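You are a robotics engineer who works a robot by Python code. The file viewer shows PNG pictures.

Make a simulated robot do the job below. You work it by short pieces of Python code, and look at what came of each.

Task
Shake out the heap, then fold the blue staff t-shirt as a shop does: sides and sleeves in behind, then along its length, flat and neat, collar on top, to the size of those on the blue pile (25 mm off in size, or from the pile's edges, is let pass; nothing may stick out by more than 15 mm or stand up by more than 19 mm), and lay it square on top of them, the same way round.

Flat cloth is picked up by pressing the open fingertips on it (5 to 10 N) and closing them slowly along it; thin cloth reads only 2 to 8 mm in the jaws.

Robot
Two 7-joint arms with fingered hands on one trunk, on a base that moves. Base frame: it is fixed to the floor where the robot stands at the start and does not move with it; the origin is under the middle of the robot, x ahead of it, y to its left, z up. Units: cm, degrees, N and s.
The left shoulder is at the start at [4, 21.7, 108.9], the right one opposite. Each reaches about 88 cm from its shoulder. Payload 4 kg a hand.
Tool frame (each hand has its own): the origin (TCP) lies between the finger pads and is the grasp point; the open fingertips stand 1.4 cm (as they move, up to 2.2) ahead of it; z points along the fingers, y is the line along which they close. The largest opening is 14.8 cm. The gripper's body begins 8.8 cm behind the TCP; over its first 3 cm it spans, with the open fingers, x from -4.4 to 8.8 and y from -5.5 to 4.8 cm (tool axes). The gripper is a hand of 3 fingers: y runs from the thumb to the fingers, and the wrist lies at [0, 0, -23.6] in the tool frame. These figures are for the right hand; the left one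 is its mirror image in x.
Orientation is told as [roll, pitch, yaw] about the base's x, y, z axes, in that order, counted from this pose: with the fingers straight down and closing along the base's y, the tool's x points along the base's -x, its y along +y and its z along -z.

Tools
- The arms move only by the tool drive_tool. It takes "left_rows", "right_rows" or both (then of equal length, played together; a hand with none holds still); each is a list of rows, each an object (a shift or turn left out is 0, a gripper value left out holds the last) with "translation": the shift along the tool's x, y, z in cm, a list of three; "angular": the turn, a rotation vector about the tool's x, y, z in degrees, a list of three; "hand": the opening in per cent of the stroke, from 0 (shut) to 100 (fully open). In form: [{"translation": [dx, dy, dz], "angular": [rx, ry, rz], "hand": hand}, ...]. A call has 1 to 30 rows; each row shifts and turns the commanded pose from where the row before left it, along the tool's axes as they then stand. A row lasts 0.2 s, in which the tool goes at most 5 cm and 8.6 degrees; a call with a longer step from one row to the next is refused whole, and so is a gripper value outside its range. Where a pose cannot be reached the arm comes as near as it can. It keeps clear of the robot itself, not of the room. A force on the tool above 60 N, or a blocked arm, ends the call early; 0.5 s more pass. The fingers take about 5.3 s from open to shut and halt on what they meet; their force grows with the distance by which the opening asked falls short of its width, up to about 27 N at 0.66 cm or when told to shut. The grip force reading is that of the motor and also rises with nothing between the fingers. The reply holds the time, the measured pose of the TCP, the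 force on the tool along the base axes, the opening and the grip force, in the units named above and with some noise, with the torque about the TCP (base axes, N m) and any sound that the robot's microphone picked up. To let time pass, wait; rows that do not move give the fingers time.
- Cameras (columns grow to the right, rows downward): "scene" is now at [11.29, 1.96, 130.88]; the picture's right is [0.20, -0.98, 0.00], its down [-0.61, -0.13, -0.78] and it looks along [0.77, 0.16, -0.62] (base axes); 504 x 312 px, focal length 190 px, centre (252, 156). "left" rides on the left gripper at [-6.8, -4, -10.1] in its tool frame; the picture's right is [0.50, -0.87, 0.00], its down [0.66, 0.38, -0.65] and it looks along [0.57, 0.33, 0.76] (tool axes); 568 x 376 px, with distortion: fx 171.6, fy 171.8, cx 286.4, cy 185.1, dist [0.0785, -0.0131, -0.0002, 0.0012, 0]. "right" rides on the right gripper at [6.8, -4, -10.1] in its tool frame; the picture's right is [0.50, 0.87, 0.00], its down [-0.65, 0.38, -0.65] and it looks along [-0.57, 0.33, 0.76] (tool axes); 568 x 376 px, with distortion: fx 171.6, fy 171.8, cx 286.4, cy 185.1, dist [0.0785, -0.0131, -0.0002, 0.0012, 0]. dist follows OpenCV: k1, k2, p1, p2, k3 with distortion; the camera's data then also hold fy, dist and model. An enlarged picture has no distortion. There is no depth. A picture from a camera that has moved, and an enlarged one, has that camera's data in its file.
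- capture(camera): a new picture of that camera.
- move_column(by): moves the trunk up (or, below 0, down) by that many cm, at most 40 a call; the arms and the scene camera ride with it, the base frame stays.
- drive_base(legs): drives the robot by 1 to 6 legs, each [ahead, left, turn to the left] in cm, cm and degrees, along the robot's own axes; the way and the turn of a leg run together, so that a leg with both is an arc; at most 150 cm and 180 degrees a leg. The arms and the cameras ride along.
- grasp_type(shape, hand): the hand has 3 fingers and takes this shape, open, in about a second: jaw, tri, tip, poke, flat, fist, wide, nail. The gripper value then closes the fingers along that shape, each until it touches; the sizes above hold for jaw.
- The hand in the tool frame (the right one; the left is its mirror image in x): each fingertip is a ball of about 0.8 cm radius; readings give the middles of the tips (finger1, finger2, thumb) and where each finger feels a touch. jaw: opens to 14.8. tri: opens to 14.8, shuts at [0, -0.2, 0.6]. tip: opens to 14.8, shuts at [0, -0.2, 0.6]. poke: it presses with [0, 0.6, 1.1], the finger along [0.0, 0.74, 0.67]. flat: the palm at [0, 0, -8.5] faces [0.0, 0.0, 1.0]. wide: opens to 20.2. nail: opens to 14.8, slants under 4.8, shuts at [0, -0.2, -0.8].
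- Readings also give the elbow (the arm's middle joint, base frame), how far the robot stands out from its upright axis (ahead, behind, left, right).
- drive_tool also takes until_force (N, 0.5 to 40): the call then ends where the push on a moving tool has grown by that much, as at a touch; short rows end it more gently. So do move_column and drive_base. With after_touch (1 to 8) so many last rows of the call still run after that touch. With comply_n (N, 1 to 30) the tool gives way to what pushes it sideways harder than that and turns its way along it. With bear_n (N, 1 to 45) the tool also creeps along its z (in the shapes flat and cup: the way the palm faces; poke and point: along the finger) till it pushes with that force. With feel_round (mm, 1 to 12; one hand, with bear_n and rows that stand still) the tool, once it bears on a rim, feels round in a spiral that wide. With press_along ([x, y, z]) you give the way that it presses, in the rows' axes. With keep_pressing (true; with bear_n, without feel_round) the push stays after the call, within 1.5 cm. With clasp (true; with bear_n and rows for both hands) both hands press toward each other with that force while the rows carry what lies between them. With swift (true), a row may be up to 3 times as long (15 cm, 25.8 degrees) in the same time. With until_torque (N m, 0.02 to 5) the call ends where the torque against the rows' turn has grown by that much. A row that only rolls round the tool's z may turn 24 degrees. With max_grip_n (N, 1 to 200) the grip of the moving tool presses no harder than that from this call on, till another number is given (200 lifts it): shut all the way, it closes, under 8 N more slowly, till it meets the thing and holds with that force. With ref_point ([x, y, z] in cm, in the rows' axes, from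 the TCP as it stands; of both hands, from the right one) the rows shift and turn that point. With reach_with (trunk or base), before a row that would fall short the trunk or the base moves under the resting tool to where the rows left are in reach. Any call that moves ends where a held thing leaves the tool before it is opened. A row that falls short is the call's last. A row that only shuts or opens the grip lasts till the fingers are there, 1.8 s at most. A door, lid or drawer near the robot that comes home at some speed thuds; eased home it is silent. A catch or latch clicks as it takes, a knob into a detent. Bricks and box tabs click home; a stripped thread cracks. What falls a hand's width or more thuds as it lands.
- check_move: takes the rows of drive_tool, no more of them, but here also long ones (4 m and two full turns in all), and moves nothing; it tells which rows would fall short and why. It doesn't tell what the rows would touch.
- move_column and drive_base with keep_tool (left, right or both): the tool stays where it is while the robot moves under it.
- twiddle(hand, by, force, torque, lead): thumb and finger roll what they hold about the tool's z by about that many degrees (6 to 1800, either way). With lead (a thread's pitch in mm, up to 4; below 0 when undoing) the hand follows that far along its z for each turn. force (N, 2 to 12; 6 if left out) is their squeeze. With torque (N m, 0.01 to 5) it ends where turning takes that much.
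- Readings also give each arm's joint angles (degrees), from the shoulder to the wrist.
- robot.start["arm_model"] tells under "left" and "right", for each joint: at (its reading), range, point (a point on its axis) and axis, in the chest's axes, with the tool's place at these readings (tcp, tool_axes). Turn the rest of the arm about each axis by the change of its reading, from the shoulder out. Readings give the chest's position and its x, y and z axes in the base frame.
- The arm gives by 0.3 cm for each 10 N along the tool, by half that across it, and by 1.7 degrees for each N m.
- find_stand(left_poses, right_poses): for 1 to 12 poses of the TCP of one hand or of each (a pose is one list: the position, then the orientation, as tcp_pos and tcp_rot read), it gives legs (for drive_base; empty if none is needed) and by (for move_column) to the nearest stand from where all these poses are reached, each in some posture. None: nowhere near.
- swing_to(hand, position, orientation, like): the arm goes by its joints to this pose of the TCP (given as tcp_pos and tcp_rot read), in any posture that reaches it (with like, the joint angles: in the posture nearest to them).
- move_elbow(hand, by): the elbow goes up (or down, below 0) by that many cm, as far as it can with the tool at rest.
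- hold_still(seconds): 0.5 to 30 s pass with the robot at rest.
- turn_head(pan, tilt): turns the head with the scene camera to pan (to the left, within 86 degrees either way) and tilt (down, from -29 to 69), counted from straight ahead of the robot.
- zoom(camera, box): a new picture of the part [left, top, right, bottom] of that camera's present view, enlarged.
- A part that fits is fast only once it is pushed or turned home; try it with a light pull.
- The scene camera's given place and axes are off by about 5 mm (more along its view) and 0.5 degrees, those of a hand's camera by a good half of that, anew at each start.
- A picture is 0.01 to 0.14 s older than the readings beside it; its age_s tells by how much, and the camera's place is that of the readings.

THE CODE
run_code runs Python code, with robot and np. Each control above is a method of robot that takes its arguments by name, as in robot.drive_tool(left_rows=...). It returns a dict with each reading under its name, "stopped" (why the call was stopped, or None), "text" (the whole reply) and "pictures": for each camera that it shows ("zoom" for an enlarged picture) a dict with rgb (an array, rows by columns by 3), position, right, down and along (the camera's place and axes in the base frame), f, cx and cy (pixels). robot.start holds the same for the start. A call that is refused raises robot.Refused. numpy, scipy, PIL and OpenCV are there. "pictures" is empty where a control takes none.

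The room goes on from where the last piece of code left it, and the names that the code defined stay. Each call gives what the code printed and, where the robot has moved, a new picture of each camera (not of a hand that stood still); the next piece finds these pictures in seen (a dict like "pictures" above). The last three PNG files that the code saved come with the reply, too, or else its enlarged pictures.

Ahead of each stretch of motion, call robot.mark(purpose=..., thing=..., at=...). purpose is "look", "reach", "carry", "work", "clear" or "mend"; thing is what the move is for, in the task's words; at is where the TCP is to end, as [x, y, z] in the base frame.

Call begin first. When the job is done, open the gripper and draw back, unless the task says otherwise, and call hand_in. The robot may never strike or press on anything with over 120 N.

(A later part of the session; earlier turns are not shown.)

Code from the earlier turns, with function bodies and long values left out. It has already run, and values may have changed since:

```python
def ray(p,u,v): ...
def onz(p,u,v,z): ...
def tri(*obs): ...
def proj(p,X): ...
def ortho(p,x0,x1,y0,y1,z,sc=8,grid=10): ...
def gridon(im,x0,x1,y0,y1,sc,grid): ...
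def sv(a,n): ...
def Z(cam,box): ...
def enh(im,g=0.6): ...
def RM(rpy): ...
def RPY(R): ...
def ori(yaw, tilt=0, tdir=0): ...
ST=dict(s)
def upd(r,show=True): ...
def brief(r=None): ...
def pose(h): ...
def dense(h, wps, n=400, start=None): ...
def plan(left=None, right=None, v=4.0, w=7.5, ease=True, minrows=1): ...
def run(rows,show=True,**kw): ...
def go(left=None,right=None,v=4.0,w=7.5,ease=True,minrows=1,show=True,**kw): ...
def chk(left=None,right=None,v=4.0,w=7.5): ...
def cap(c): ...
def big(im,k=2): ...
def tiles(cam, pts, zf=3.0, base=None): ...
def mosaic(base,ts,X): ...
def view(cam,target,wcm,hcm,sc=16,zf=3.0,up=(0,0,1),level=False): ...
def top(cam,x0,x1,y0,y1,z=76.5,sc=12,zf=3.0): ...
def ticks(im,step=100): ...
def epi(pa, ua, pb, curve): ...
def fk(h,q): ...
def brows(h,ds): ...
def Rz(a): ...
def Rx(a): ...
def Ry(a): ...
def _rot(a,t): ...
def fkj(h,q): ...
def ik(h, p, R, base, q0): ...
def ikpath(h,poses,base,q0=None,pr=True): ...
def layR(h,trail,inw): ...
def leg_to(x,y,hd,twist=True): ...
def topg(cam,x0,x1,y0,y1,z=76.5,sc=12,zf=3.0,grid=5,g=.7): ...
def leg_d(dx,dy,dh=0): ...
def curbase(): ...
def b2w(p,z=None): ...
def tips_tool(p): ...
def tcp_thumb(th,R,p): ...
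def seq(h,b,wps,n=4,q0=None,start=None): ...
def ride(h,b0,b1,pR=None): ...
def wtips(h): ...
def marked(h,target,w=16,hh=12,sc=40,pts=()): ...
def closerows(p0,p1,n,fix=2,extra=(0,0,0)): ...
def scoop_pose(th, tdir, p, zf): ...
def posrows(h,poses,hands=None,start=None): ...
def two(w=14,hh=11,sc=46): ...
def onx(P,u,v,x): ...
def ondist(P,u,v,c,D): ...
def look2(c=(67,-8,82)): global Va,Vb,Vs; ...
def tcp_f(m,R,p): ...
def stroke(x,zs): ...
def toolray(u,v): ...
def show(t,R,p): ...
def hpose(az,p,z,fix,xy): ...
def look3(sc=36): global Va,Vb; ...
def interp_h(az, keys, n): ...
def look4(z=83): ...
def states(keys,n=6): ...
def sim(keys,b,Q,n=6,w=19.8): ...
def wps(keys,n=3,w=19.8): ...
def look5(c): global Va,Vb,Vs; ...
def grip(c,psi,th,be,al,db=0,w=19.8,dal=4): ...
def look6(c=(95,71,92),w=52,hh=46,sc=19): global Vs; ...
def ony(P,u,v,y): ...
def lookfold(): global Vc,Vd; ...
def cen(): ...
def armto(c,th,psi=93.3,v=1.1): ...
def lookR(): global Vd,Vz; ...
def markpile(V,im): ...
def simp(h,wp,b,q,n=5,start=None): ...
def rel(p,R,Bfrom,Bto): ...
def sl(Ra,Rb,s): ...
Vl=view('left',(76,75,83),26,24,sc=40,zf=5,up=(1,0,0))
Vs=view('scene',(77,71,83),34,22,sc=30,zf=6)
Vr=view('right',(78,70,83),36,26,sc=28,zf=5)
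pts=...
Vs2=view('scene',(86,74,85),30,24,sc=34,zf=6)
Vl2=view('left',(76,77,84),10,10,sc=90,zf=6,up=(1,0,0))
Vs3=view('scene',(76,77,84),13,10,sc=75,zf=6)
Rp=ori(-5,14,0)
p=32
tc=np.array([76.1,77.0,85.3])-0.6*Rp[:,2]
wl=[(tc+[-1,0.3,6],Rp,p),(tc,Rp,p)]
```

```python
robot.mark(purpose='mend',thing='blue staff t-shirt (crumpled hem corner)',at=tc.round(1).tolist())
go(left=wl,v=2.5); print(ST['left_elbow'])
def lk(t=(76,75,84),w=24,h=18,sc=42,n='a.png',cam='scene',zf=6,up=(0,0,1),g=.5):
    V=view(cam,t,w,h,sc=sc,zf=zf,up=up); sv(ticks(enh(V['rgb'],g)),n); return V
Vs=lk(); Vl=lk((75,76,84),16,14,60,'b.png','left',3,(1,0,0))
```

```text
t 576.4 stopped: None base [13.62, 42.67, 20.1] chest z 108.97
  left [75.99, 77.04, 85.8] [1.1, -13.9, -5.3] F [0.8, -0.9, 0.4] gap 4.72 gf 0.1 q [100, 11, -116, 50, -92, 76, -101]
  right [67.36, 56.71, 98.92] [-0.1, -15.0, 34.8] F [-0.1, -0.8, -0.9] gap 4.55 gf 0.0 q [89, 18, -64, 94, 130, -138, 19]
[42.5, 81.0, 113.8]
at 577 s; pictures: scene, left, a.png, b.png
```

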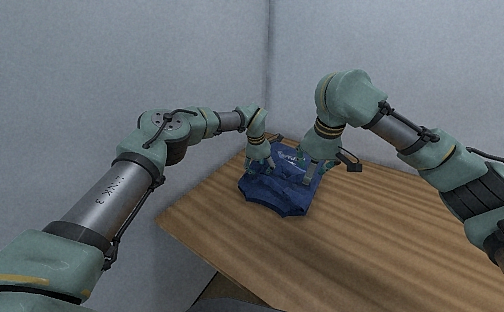

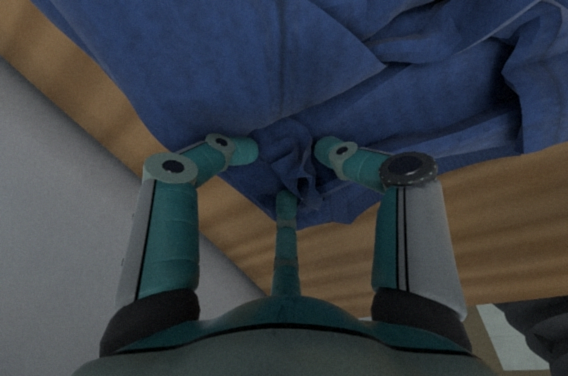

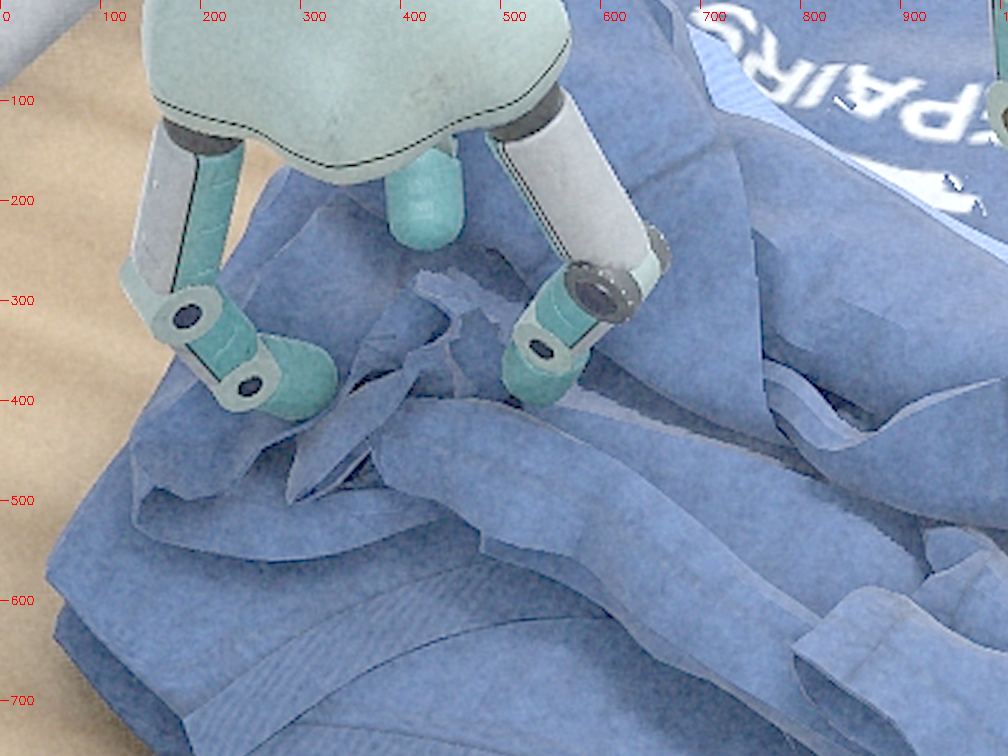

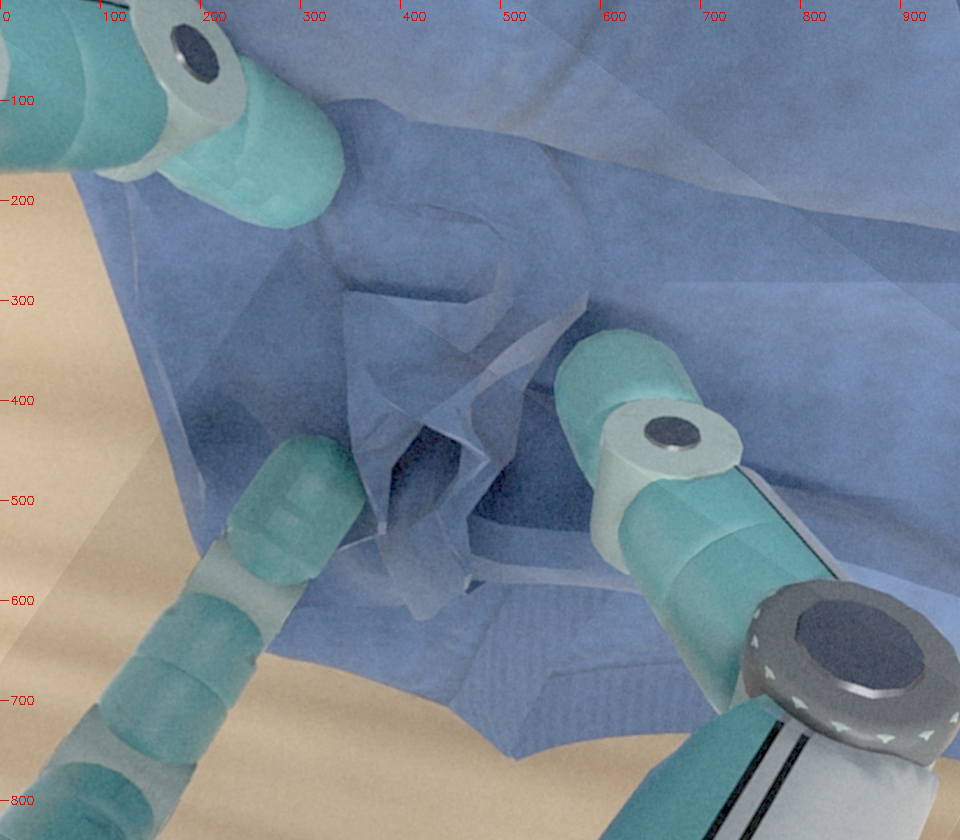

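```python
r=robot.drive_tool(left_rows=[{'hand':0}],max_grip_n=8); upd(r,False)
r=robot.drive_tool(left_rows=[{},{}]); upd(r)
if ST['left_finger_gap']>0.12:
    p0,R0_=pose('left')
    go(left=[(p0+[-3.0,-0.9,-0.3],None,None)],v=0.8)
Vs=lk(); Vl=lk((74,76,84),16,14,60,'b.png','left',3,(1,0,0))
```

```text
t 580.0 stopped: None base [13.62, 42.67, 20.1] chest z 108.97
  left [75.98, 77.03, 85.86] [1.1, -13.9, -5.3] F [1.1, -1.0, 0.7] gap 0.0 gf 8.1 q [100, 11, -116, 50, -92, 76, -101]
  right [67.37, 56.7, 98.92] [-0.1, -15.0, 34.8] F [-0.4, -1.0, -1.5] gap 4.55 gf 0.1 q [89, 18, -64, 94, 130, -138, 19]
at 580 s; pictures: scene, left, a.png, b.png
```

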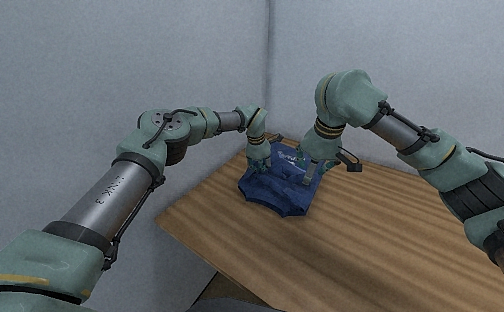

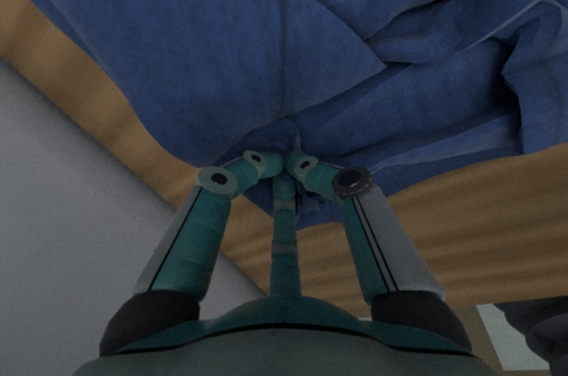

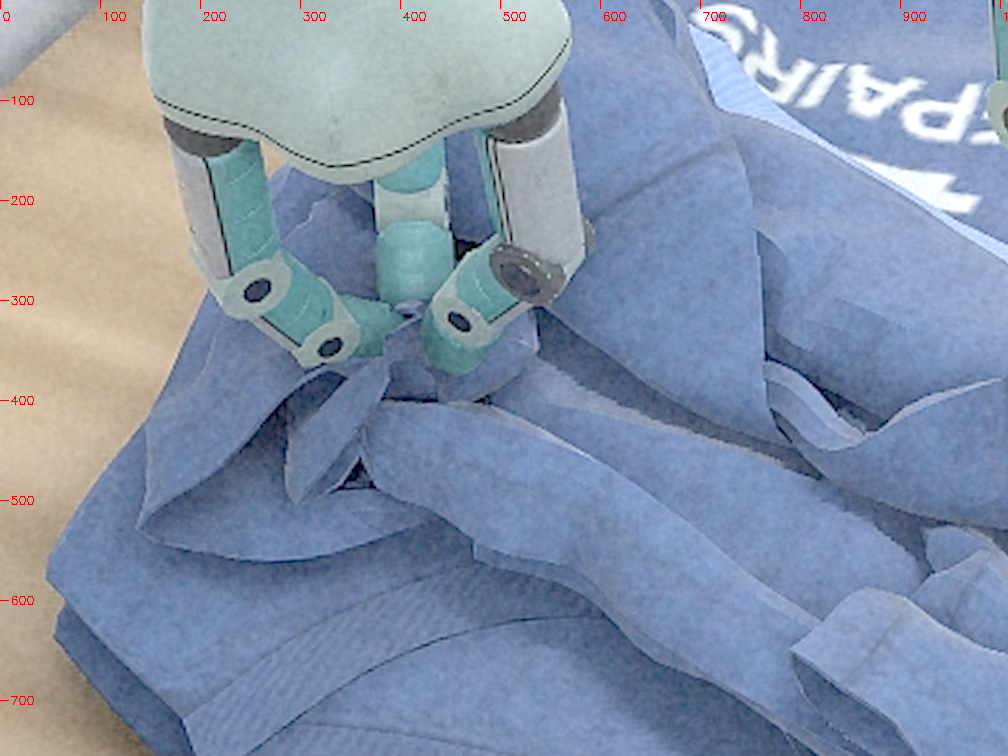

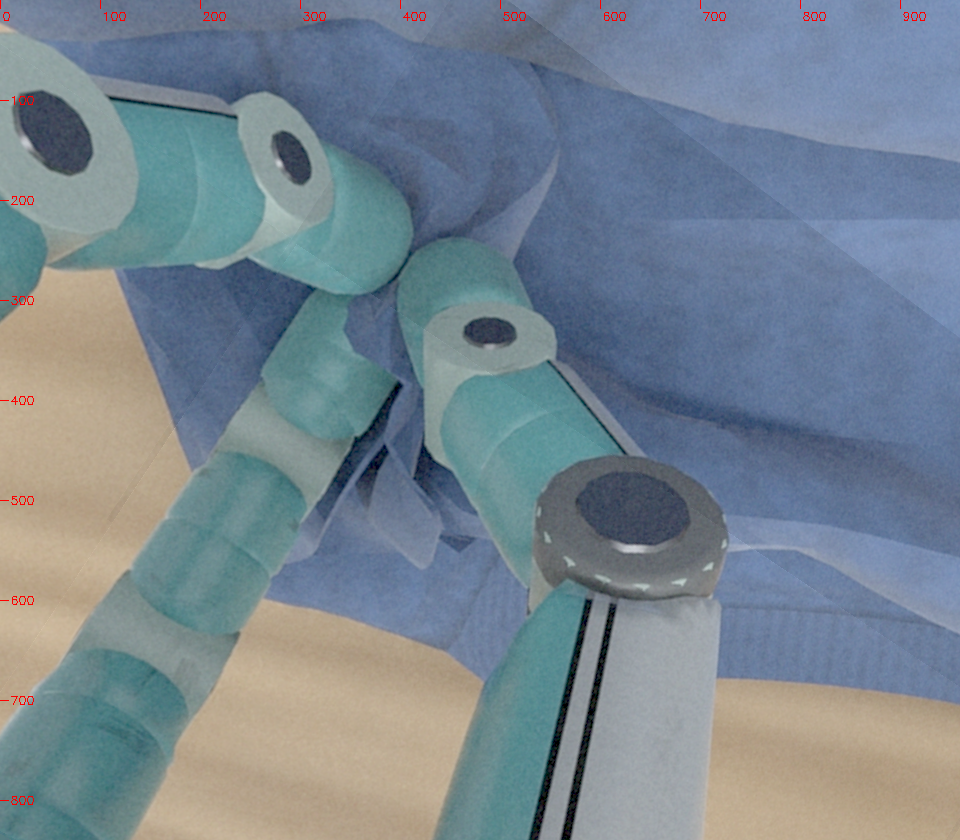

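```python
p0,R0_=pose('left')
go(left=[(p0+[-3.2,-1.0,-0.2],None,None)],v=0.8)
Vs=lk(); Vl=lk((74,76,84),16,14,60,'b.png','left',3,(1,0,0))
```

```text
t 581.7 stopped: None base [13.62, 42.67, 20.1] chest z 108.97
  left [72.79, 76.02, 85.66] [1.2, -14.0, -5.2] F [1.4, -0.3, 0.2] gap 0.0 gf 7.8 q [102, 16, -117, 65, -95, 72, -90]
  right [67.36, 56.72, 98.92] [-0.1, -15.0, 34.8] F [-0.1, -0.8, -1.1] gap 4.55 gf 0.1 q [89, 18, -64, 94, 130, -138, 19]
at 585 s; pictures: scene, left, a.png, b.png
```

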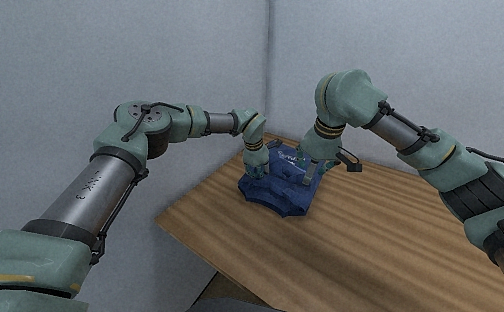

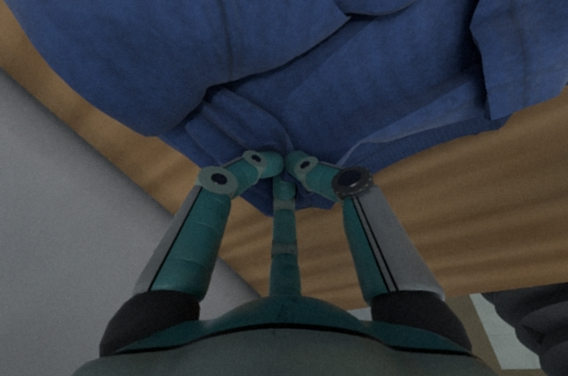

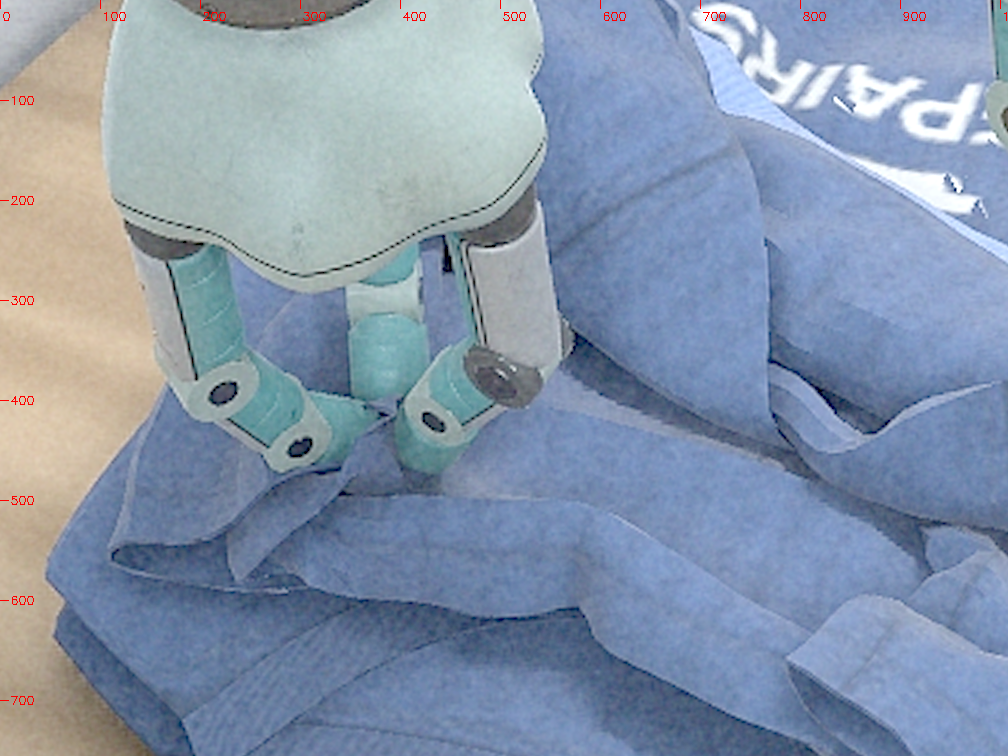

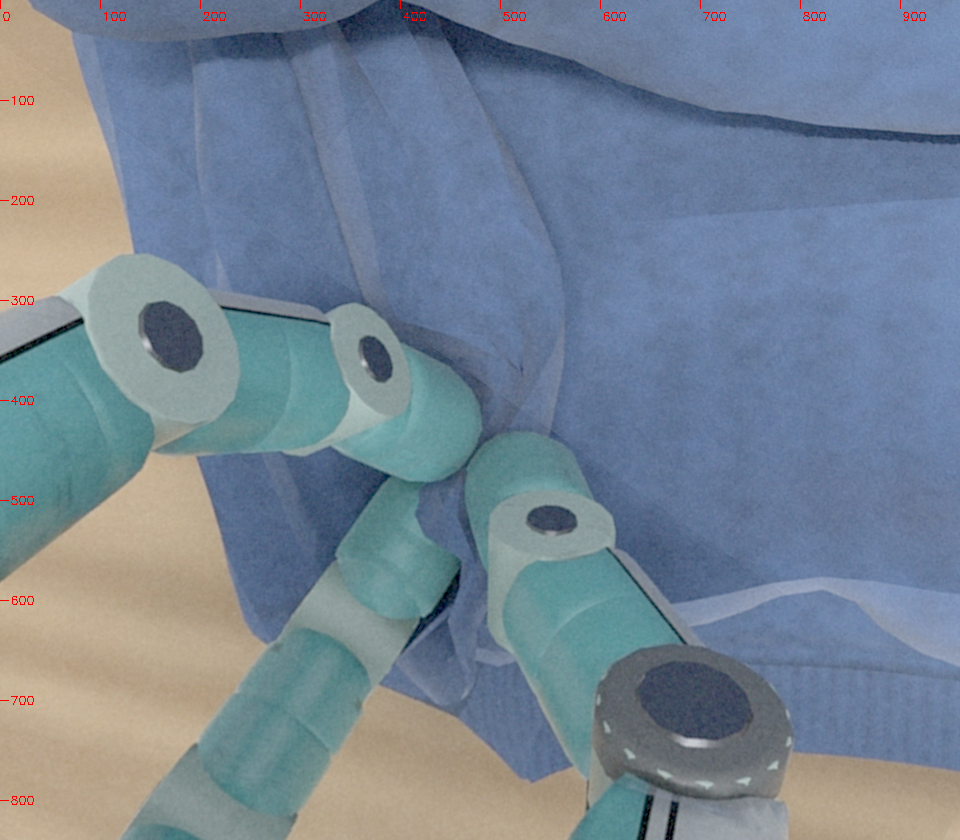

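```python
p0,R0_=pose('left')
go(left=[(p0+[-2.2,-1.0,-1.2],None,None)],v=0.7)
Vs=lk(); Vl=lk((73,76,84),20,16,50,'b.png','left',3,(1,0,0)); Vr=lk((74,72,83),28,20,36,'c.png','right',5)
```

```text
t 586.4 stopped: None base [13.62, 42.67, 20.1] chest z 108.97
  left [70.58, 75.05, 84.54] [1.2, -14.0, -5.3] F [2.8, -0.1, 1.5] gap 0.0 gf 7.9 q [103, 19, -118, 74, -98, 69, -82]
  right [67.36, 56.72, 98.92] [-0.1, -15.0, 34.8] F [-0.3, -0.9, -0.7] gap 4.55 gf 0.1 q [89, 18, -64, 94, 130, -138, 19]
at 598 s; pictures: scene, left, a.png, b.png, c.png
```

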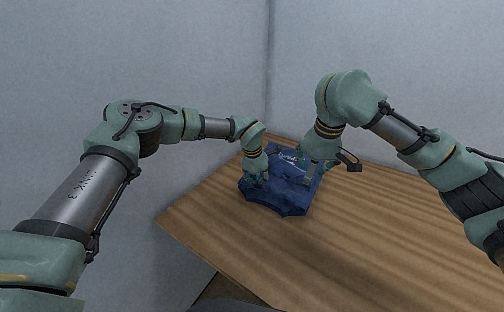

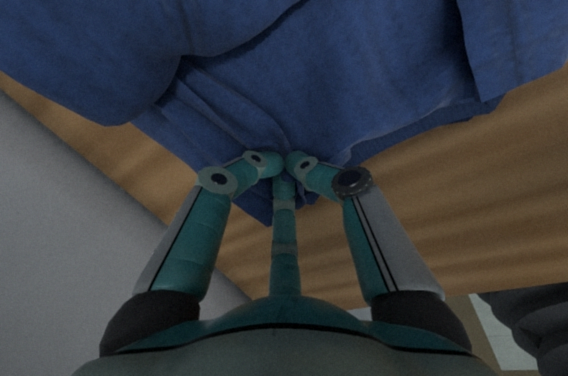

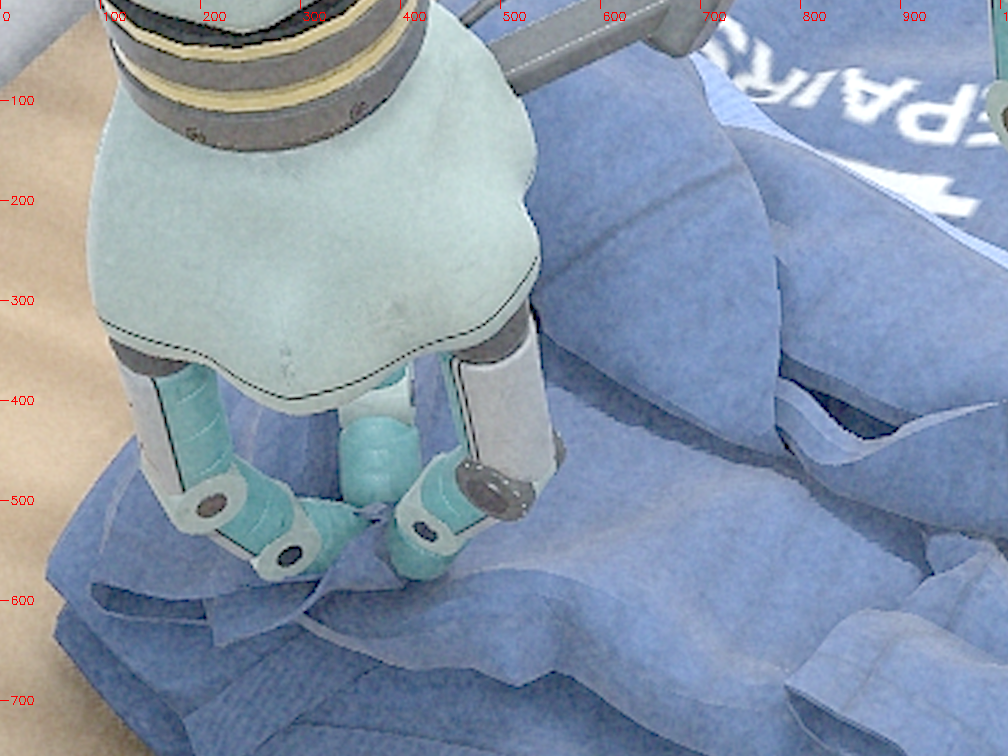

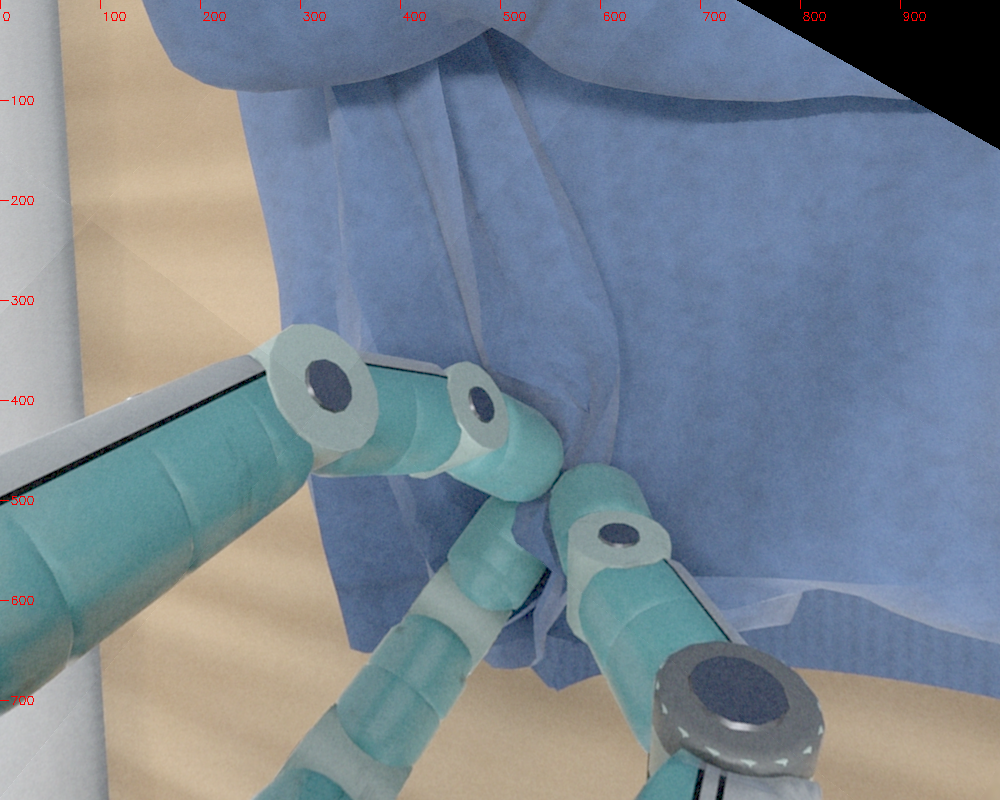

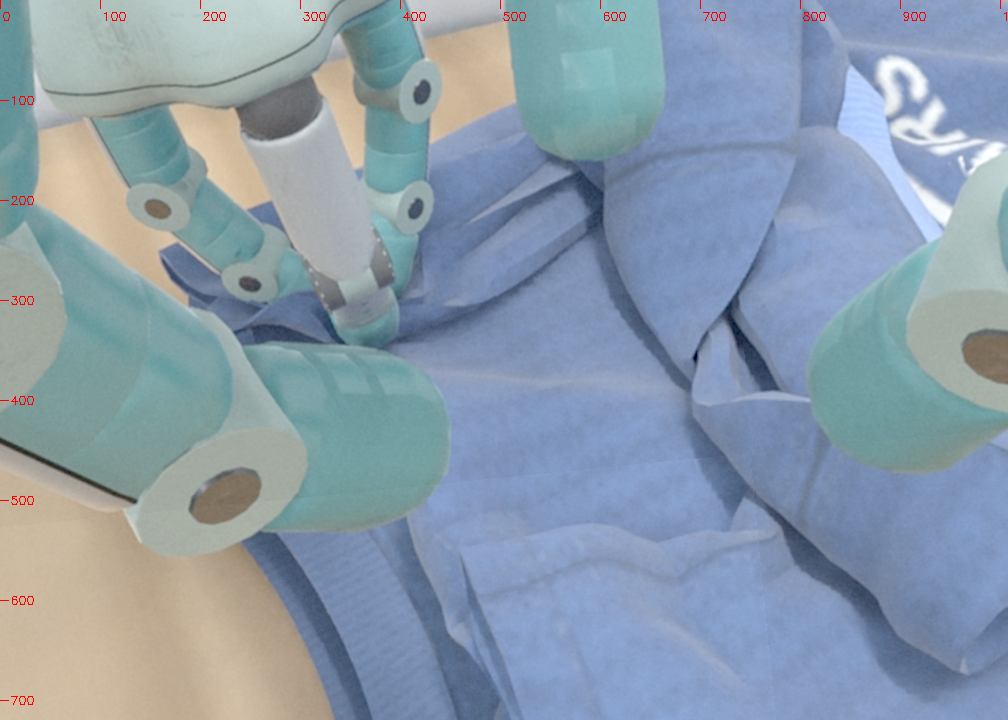

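```python
robot.mark(purpose='clear',thing='blue staff t-shirt (hem corner)',at=[75,79,97])
p0,R0_=pose('left')
rows=posrows('left',[(p0+[0.15,0,0.15],R0_),(p0+[0.2,0,0.3],R0_),(p0+[0.2,0,0.3],R0_),(p0+[0.2,0,0.4],R0_),(p0+[0.2,0,0.6],R0_)],[22]*5)
r=robot.drive_tool(left_rows=rows,max_grip_n=200); upd(r,False)
go(left=[(p0+[0.3,0.3,4],None,30),((74,79,97),ori(-5,18,0),30)],v=2.5)
print(ST['left_elbow'])
Vs=lk((80,71,84),36,26,28); Vl=lk((78,72,84),32,30,30,'b.png','left',4,(1,0,0)); Vr=lk((78,70,83),36,26,28,'c.png','right',5)
```

```text
t 602.4 stopped: None base [13.62, 42.67, 20.1] chest z 108.97
  left [73.99, 79.01, 97.03] [1.6, -17.9, -5.4] F [0.8, -0.9, -0.1] gap 4.37 gf 0.1 q [111, 18, -115, 60, -92, 80, -100]
  right [67.36, 56.73, 98.92] [-0.1, -15.0, 34.8] F [-0.3, -0.7, -1.3] gap 4.55 gf 0.1 q [89, 18, -64, 94, 130, -138, 19]
[38.7, 84.2, 120.9]
at 602 s; pictures: scene, left, a.png, b.png, c.png
```

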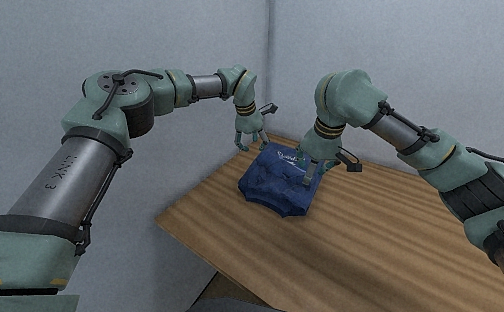

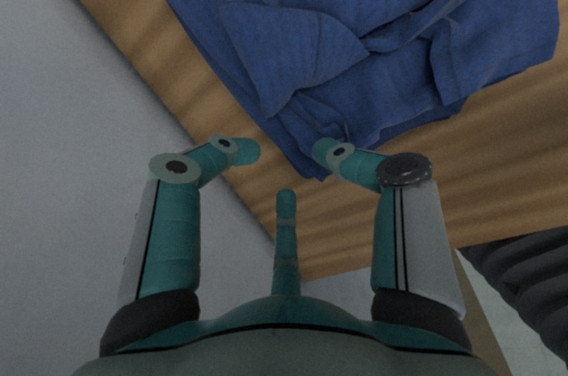

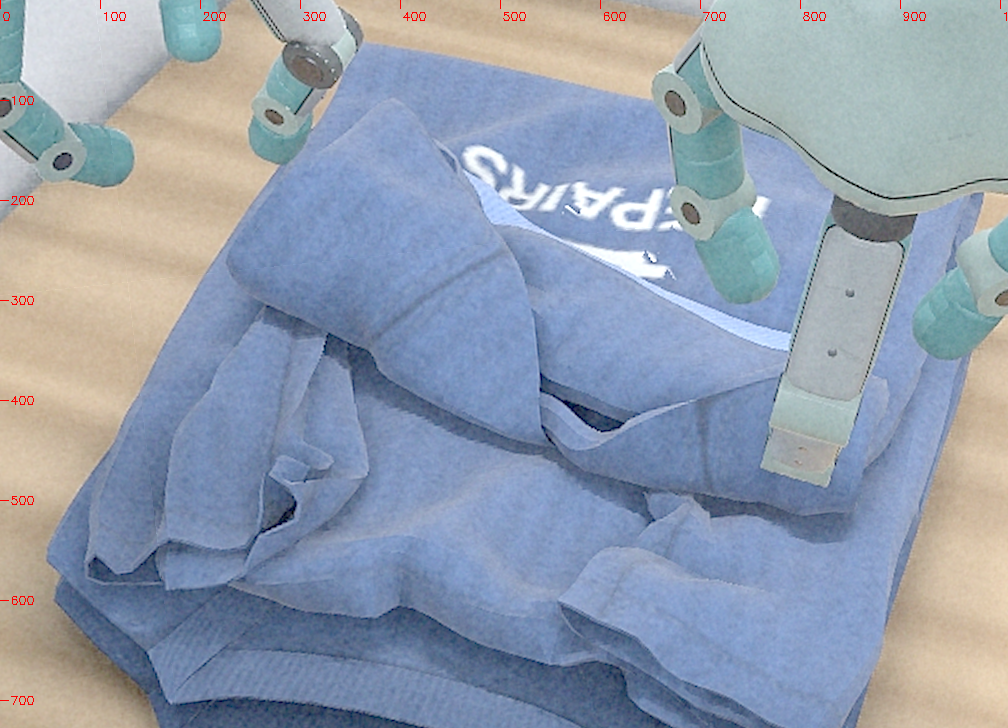

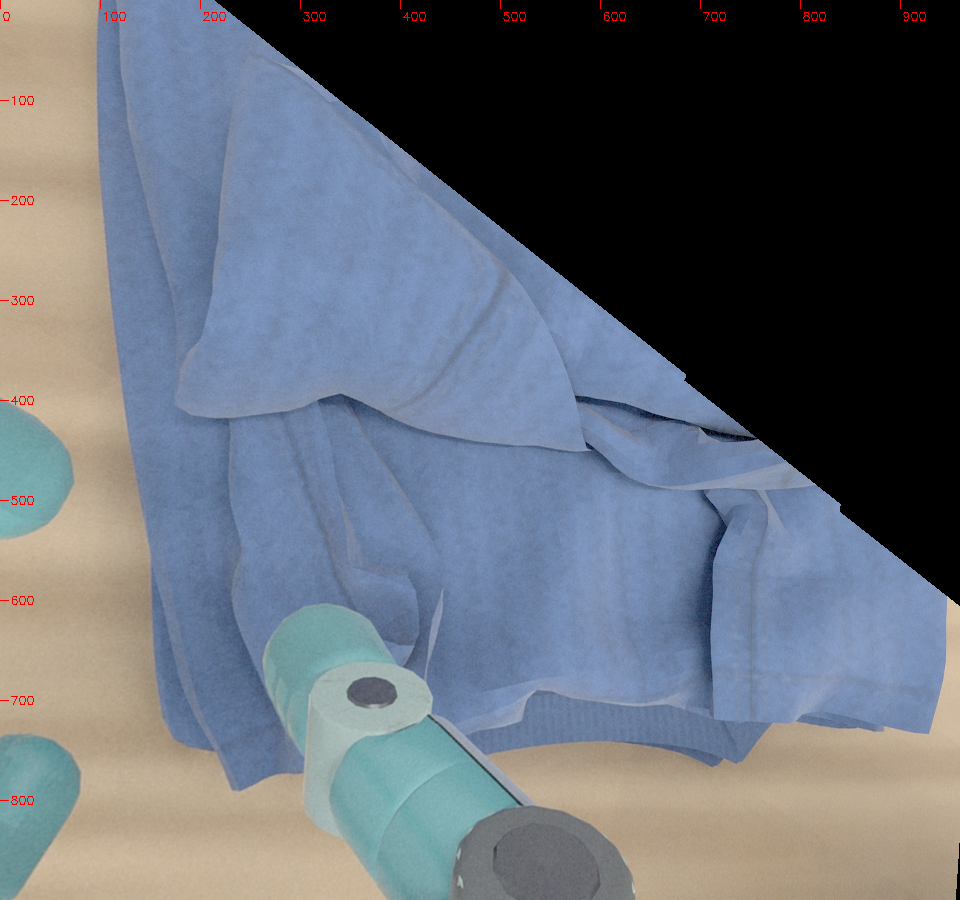

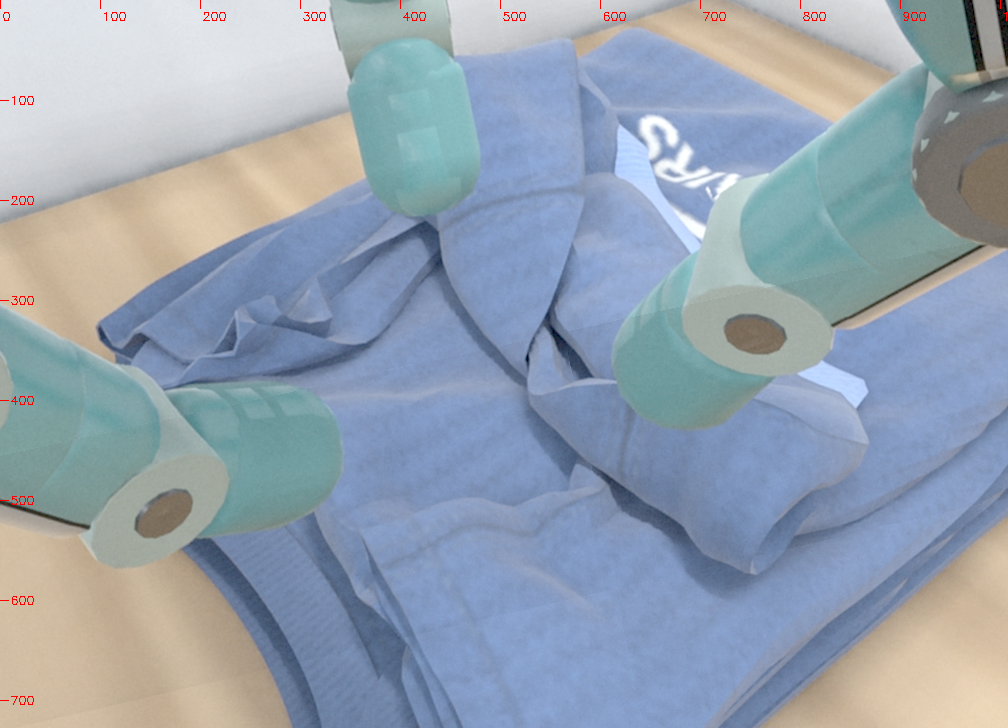

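```python
pts={'hemL':((Vl,237,790),(Vs,88,556),(Vr,98,328)),
'pleat end':((Vs,160,543),(Vr,140,335)),
'crum top':((Vs,277,457),(Vr,270,297)),
'crum2':((Vs,296,482),(Vr,238,310)),
'crum3':((Vs,332,462),(Vr,330,318),(Vl,415,640)),
'bulge':((Vs,365,477),(Vr,365,343),(Vl,441,590)),
'flapR':((Vl,713,720),(Vs,560,602),(Vr,362,530)),
'hem mid':((Vl,540,690),(Vs,400,605)),
'crumR':((Vs,645,495),(Vr,578,463),(Vl,703,490)),
'shL':((Vs,392,98),(Vr,572,40),(Vl,252,55)),
'loopL':((Vs,226,268),(Vl,178,385)),
'V':((Vs,541,393),(Vr,538,322),(Vl,578,398)),
'loopR':((Vs,850,512),(Vr,755,572)),
'shR':((Vs,886,382),(Vr,868,442)),
'foldL':((Vs,358,45),(Vr,630,29)),
}
for k,o in pts.items():
    X,e=tri(*o); print(k,np.round(X,1),e)
Vs3=lk((72,77,83),14,10,70,'a.png'); Vr3=lk((72,77,83),16,10,62,'b.png','right',6)
sv(topg('left',60,92,52,90,z=83,sc=26,zf=3,grid=2,g=.5),'c.png')
```

```text
hemL [66.8 80.2 83.2] [0.22, 0.25, 0.2]
pleat end [67.9 78.4 83.5] [0.17, 0.17]
crum top [72.1 76.1 84.7] [0.23, 0.23]
crum2 [70.3 74.5 85.8] [0.38, 0.38]
crum3 [72.5 74.  84.8] [0.34, 0.82, 0.56]
bulge [73.6 73.3 83.5] [0.4, 0.63, 0.3]
flapR [69.1 64.7 84.9] [0.21, 0.39, 0.34]
hem mid [69.3 70.  82.2] [0.38, 0.38]
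crumR [76.6 64.3 83.3] [0.42, 0.3, 0.24]
shL [87.8 78.6 89.2] [0.3, 0.19, 0.22]
loopL [79.8 81.6 85.5] [0.27, 0.27]
V [79.2 69.2 84.4] [0.52, 0.46, 0.61]
loopR [78.  57.9 83.3] [0.32, 0.32]
shR [81.6 57.9 86.4] [0.39, 0.39]
foldL [96.  84.  85.8] [0.14, 0.14]
at 602 s; pictures: a.png, b.png, c.png
```

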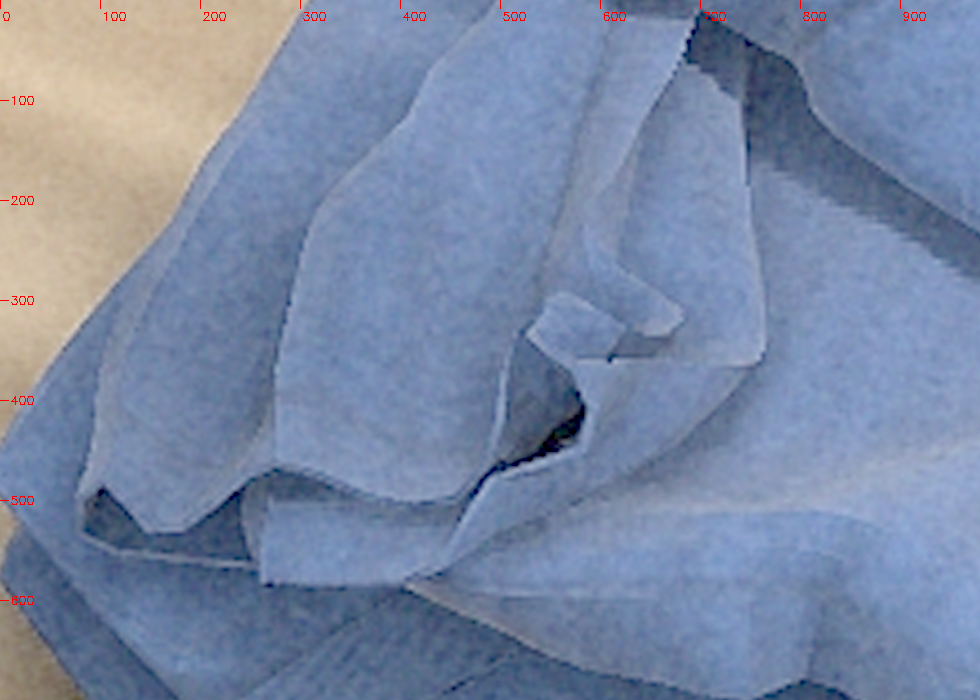

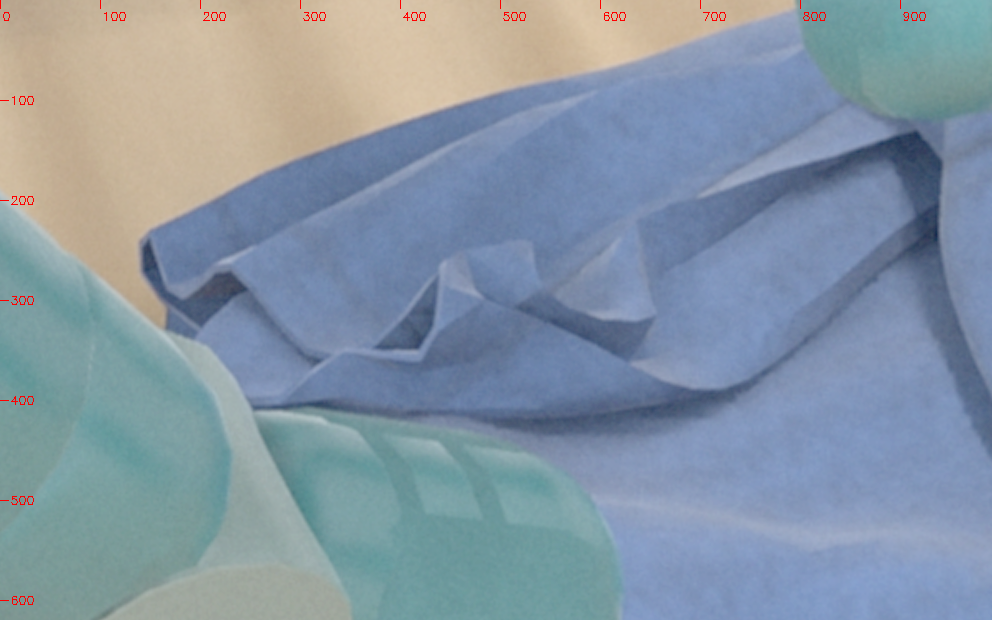

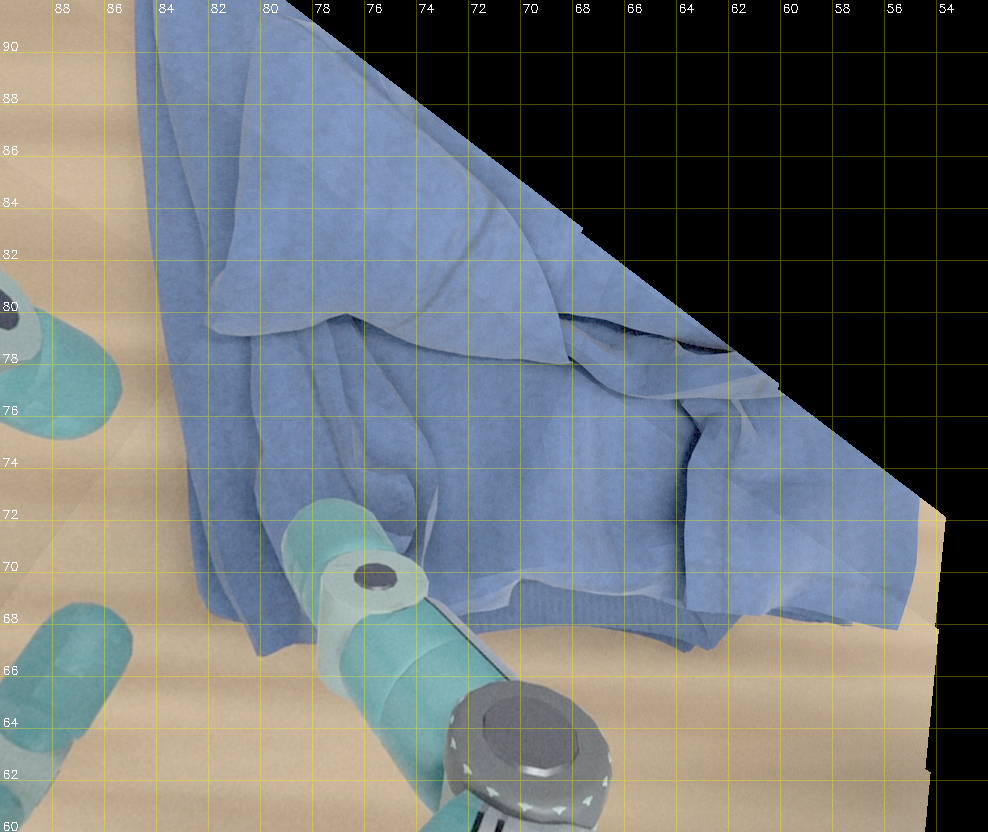

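```python
Rb=ori(-5,8,0)
def tcz(x,y,z,R): return np.array([x,y,z])-0.6*R[:,2]
robot.mark(purpose='work',thing='blue staff t-shirt (smooth hem flap)',at=[70.5,74.2,84.3])
wl=[(tcz(76.4,76.6,88.5,Rb),Rb,6),(tcz(76.2,76.3,84.6,Rb),Rb,6),(tcz(75.3,76.0,83.8,Rb),Rb,6)]
r=chk(left=wl,v=2)
if 'fall short' not in r['text']:
    go(left=wl,v=1.6)
    go(left=[(tcz(70.5,74.2,83.7,Rb),Rb,None)],v=0.9)
Vs=lk((74,76,83),20,15,50); Vl=lk((73,76,84),20,16,50,'b.png','left',3,(1,0,0)); Vr=lk((73,76,83),22,14,45,'c.png','right',6)
```

```text
9 rows: every row is in reach
left fingertips at the last pose, as now bent (base frame): [[78.1, 77.3, 84.2], [73.0, 77.7, 83.5], [75.2, 73.0, 83.8]]
t 605.3 stopped: None base [13.62, 42.67, 20.1] chest z 108.97
  left [75.41, 76.01, 84.39] [0.8, -8.3, -4.9] F [0.9, -0.5, 0.7] gap 0.83 gf 0.1 q [97, 6, -118, 41, -90, 83, -108]
  right [67.39, 56.68, 98.91] [0.0, -15.0, 34.8] F [-0.4, -1.2, -1.1] gap 4.55 gf 0.0 q [89, 18, -64, 94, 130, -138, 19]
t 607.8 stopped: None base [13.62, 42.67, 20.1] chest z 108.97
  left [70.34, 74.28, 84.37] [0.5, -7.9, -4.9] F [1.7, -0.1, 1.2] gap 0.77 gf 0.0 q [102, 15, -118, 66, -94, 77, -90]
  right [67.37, 56.71, 98.92] [-0.1, -15.0, 34.8] F [-0.3, -1.1, -1.2] gap 4.55 gf 0.0 q [89, 18, -64, 94, 130, -138, 19]
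at 613 s; pictures: scene, left, a.png, b.png, c.png
```

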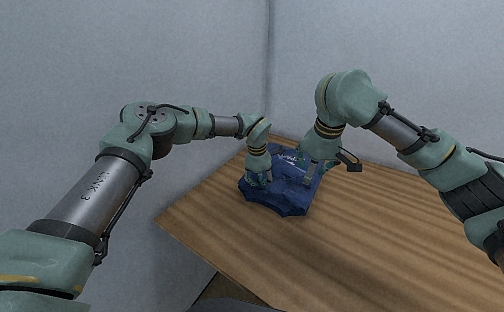

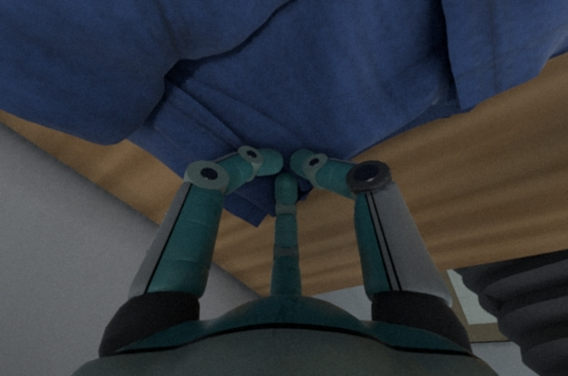

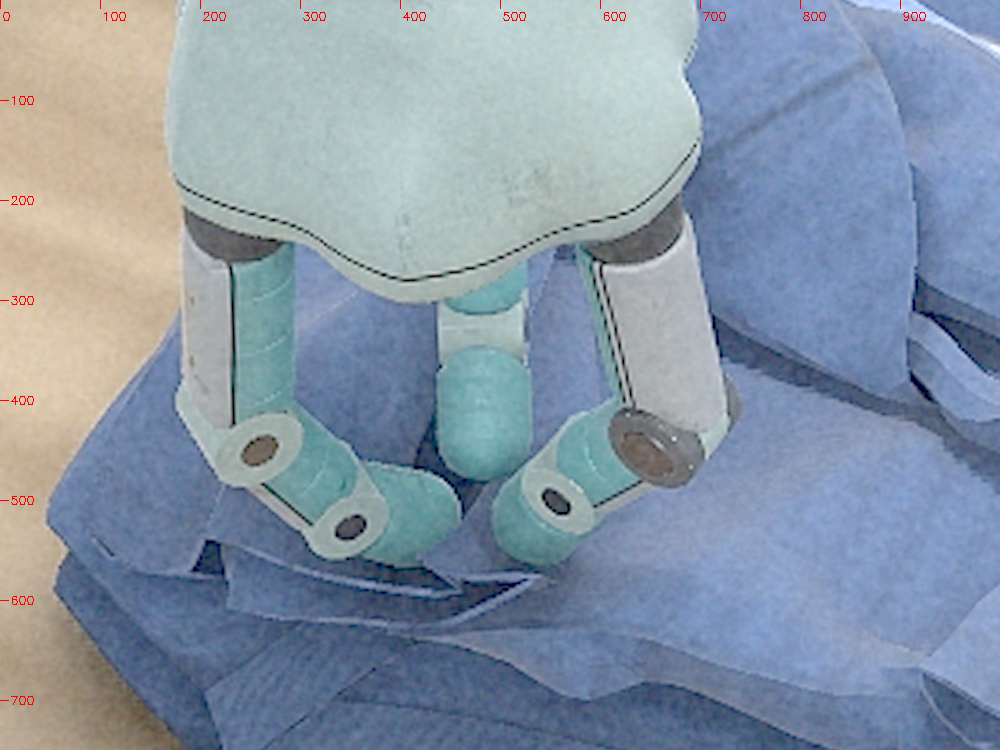

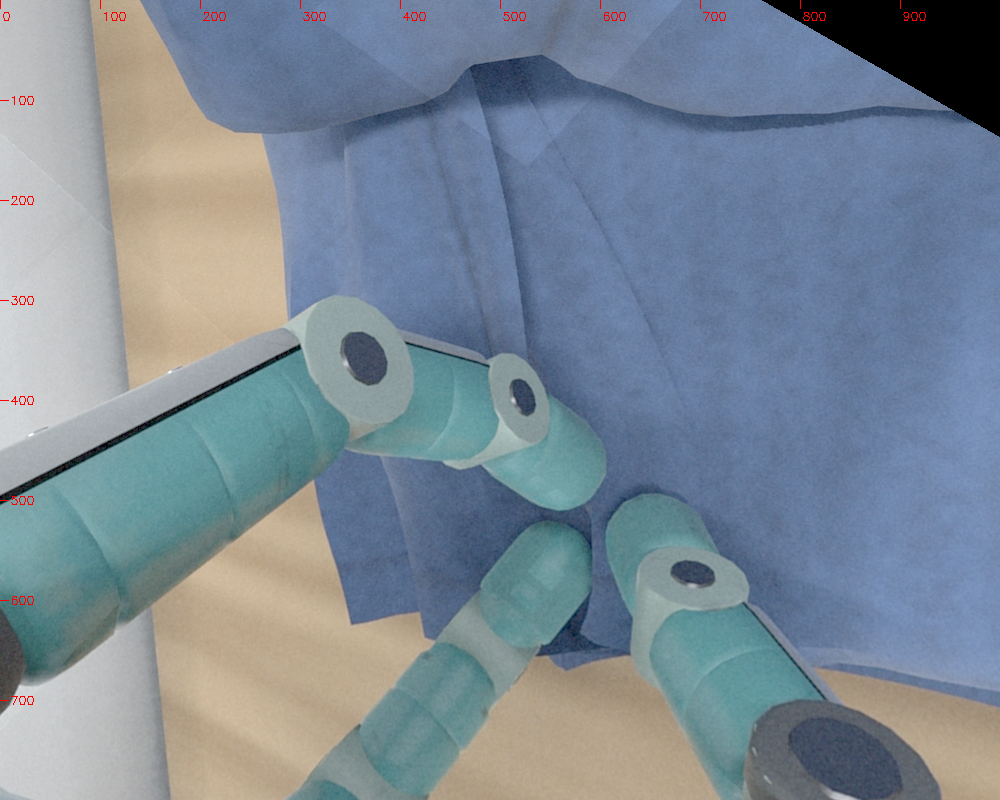

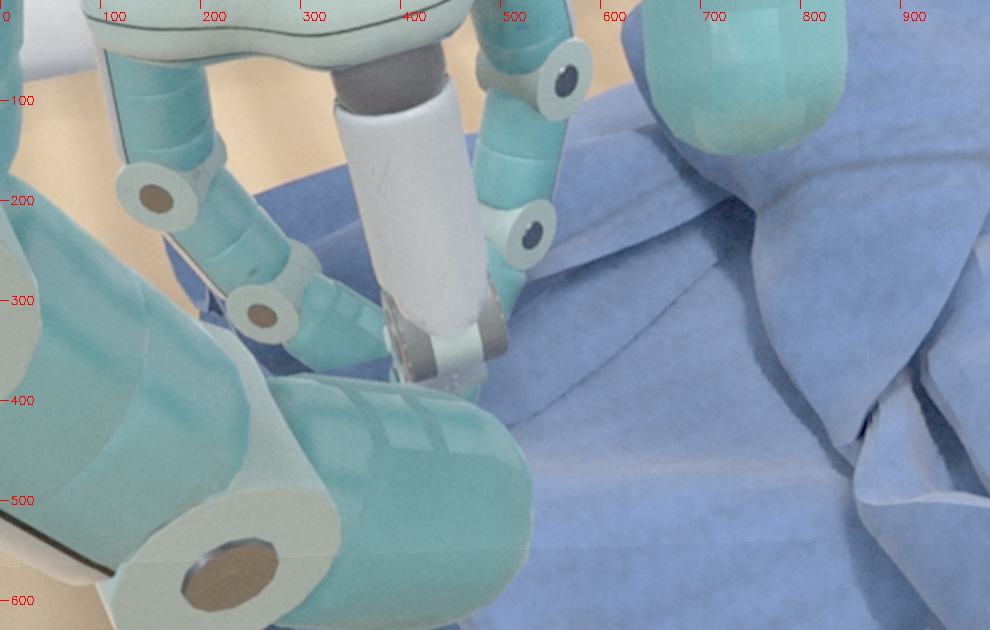

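```python
go(left=[(tcz(68.3,73.0,83.7,Rb),Rb,None),(tcz(66.8,72.3,84.3,Rb),Rb,None),(tcz(66.8,72.5,87,Rb),Rb,None)],v=0.9)
robot.mark(purpose='reach',thing='blue staff t-shirt (shoulders)',at=[77,80,98])
go(left=[((77,80,98),ori(-5,26,0),30)],v=3)
print(ST['left_elbow'])
Vs=lk((80,71,84),36,26,28); Vl=lk((80,72,84),32,32,30,'b.png','left',4,(1,0,0)); Vr=lk((78,70,83),36,26,28,'c.png','right',5)
```

```text
t 615.0 stopped: None base [13.62, 42.67, 20.1] chest z 108.94
  left [66.61, 72.42, 87.57] [0.9, -7.6, -5.0] F [0.7, -0.8, -0.6] gap 0.83 gf 0.1 q [109, 18, -119, 80, -94, 77, -81]
  right [67.36, 56.71, 98.92] [-0.1, -15.0, 34.8] F [-0.3, -1.2, -1.2] gap 4.55 gf 0.0 q [89, 18, -64, 94, 130, -138, 19]
t 617.2 stopped: None base [13.62, 42.67, 20.1] chest z 108.94
  left [77.02, 80.06, 98.04] [2.4, -25.8, -5.5] F [1.1, -0.5, -0.2] gap 4.46 gf 0.1 q [110, 18, -113, 59, -93, 72, -97]
  right [67.36, 56.72, 98.92] [-0.1, -15.0, 34.8] F [-0.4, -1.1, -1.1] gap 4.55 gf 0.0 q [89, 18, -64, 94, 130, -138, 19]
[38.6, 84.7, 120.2]
at 617 s; pictures: scene, left, a.png, b.png, c.png
```

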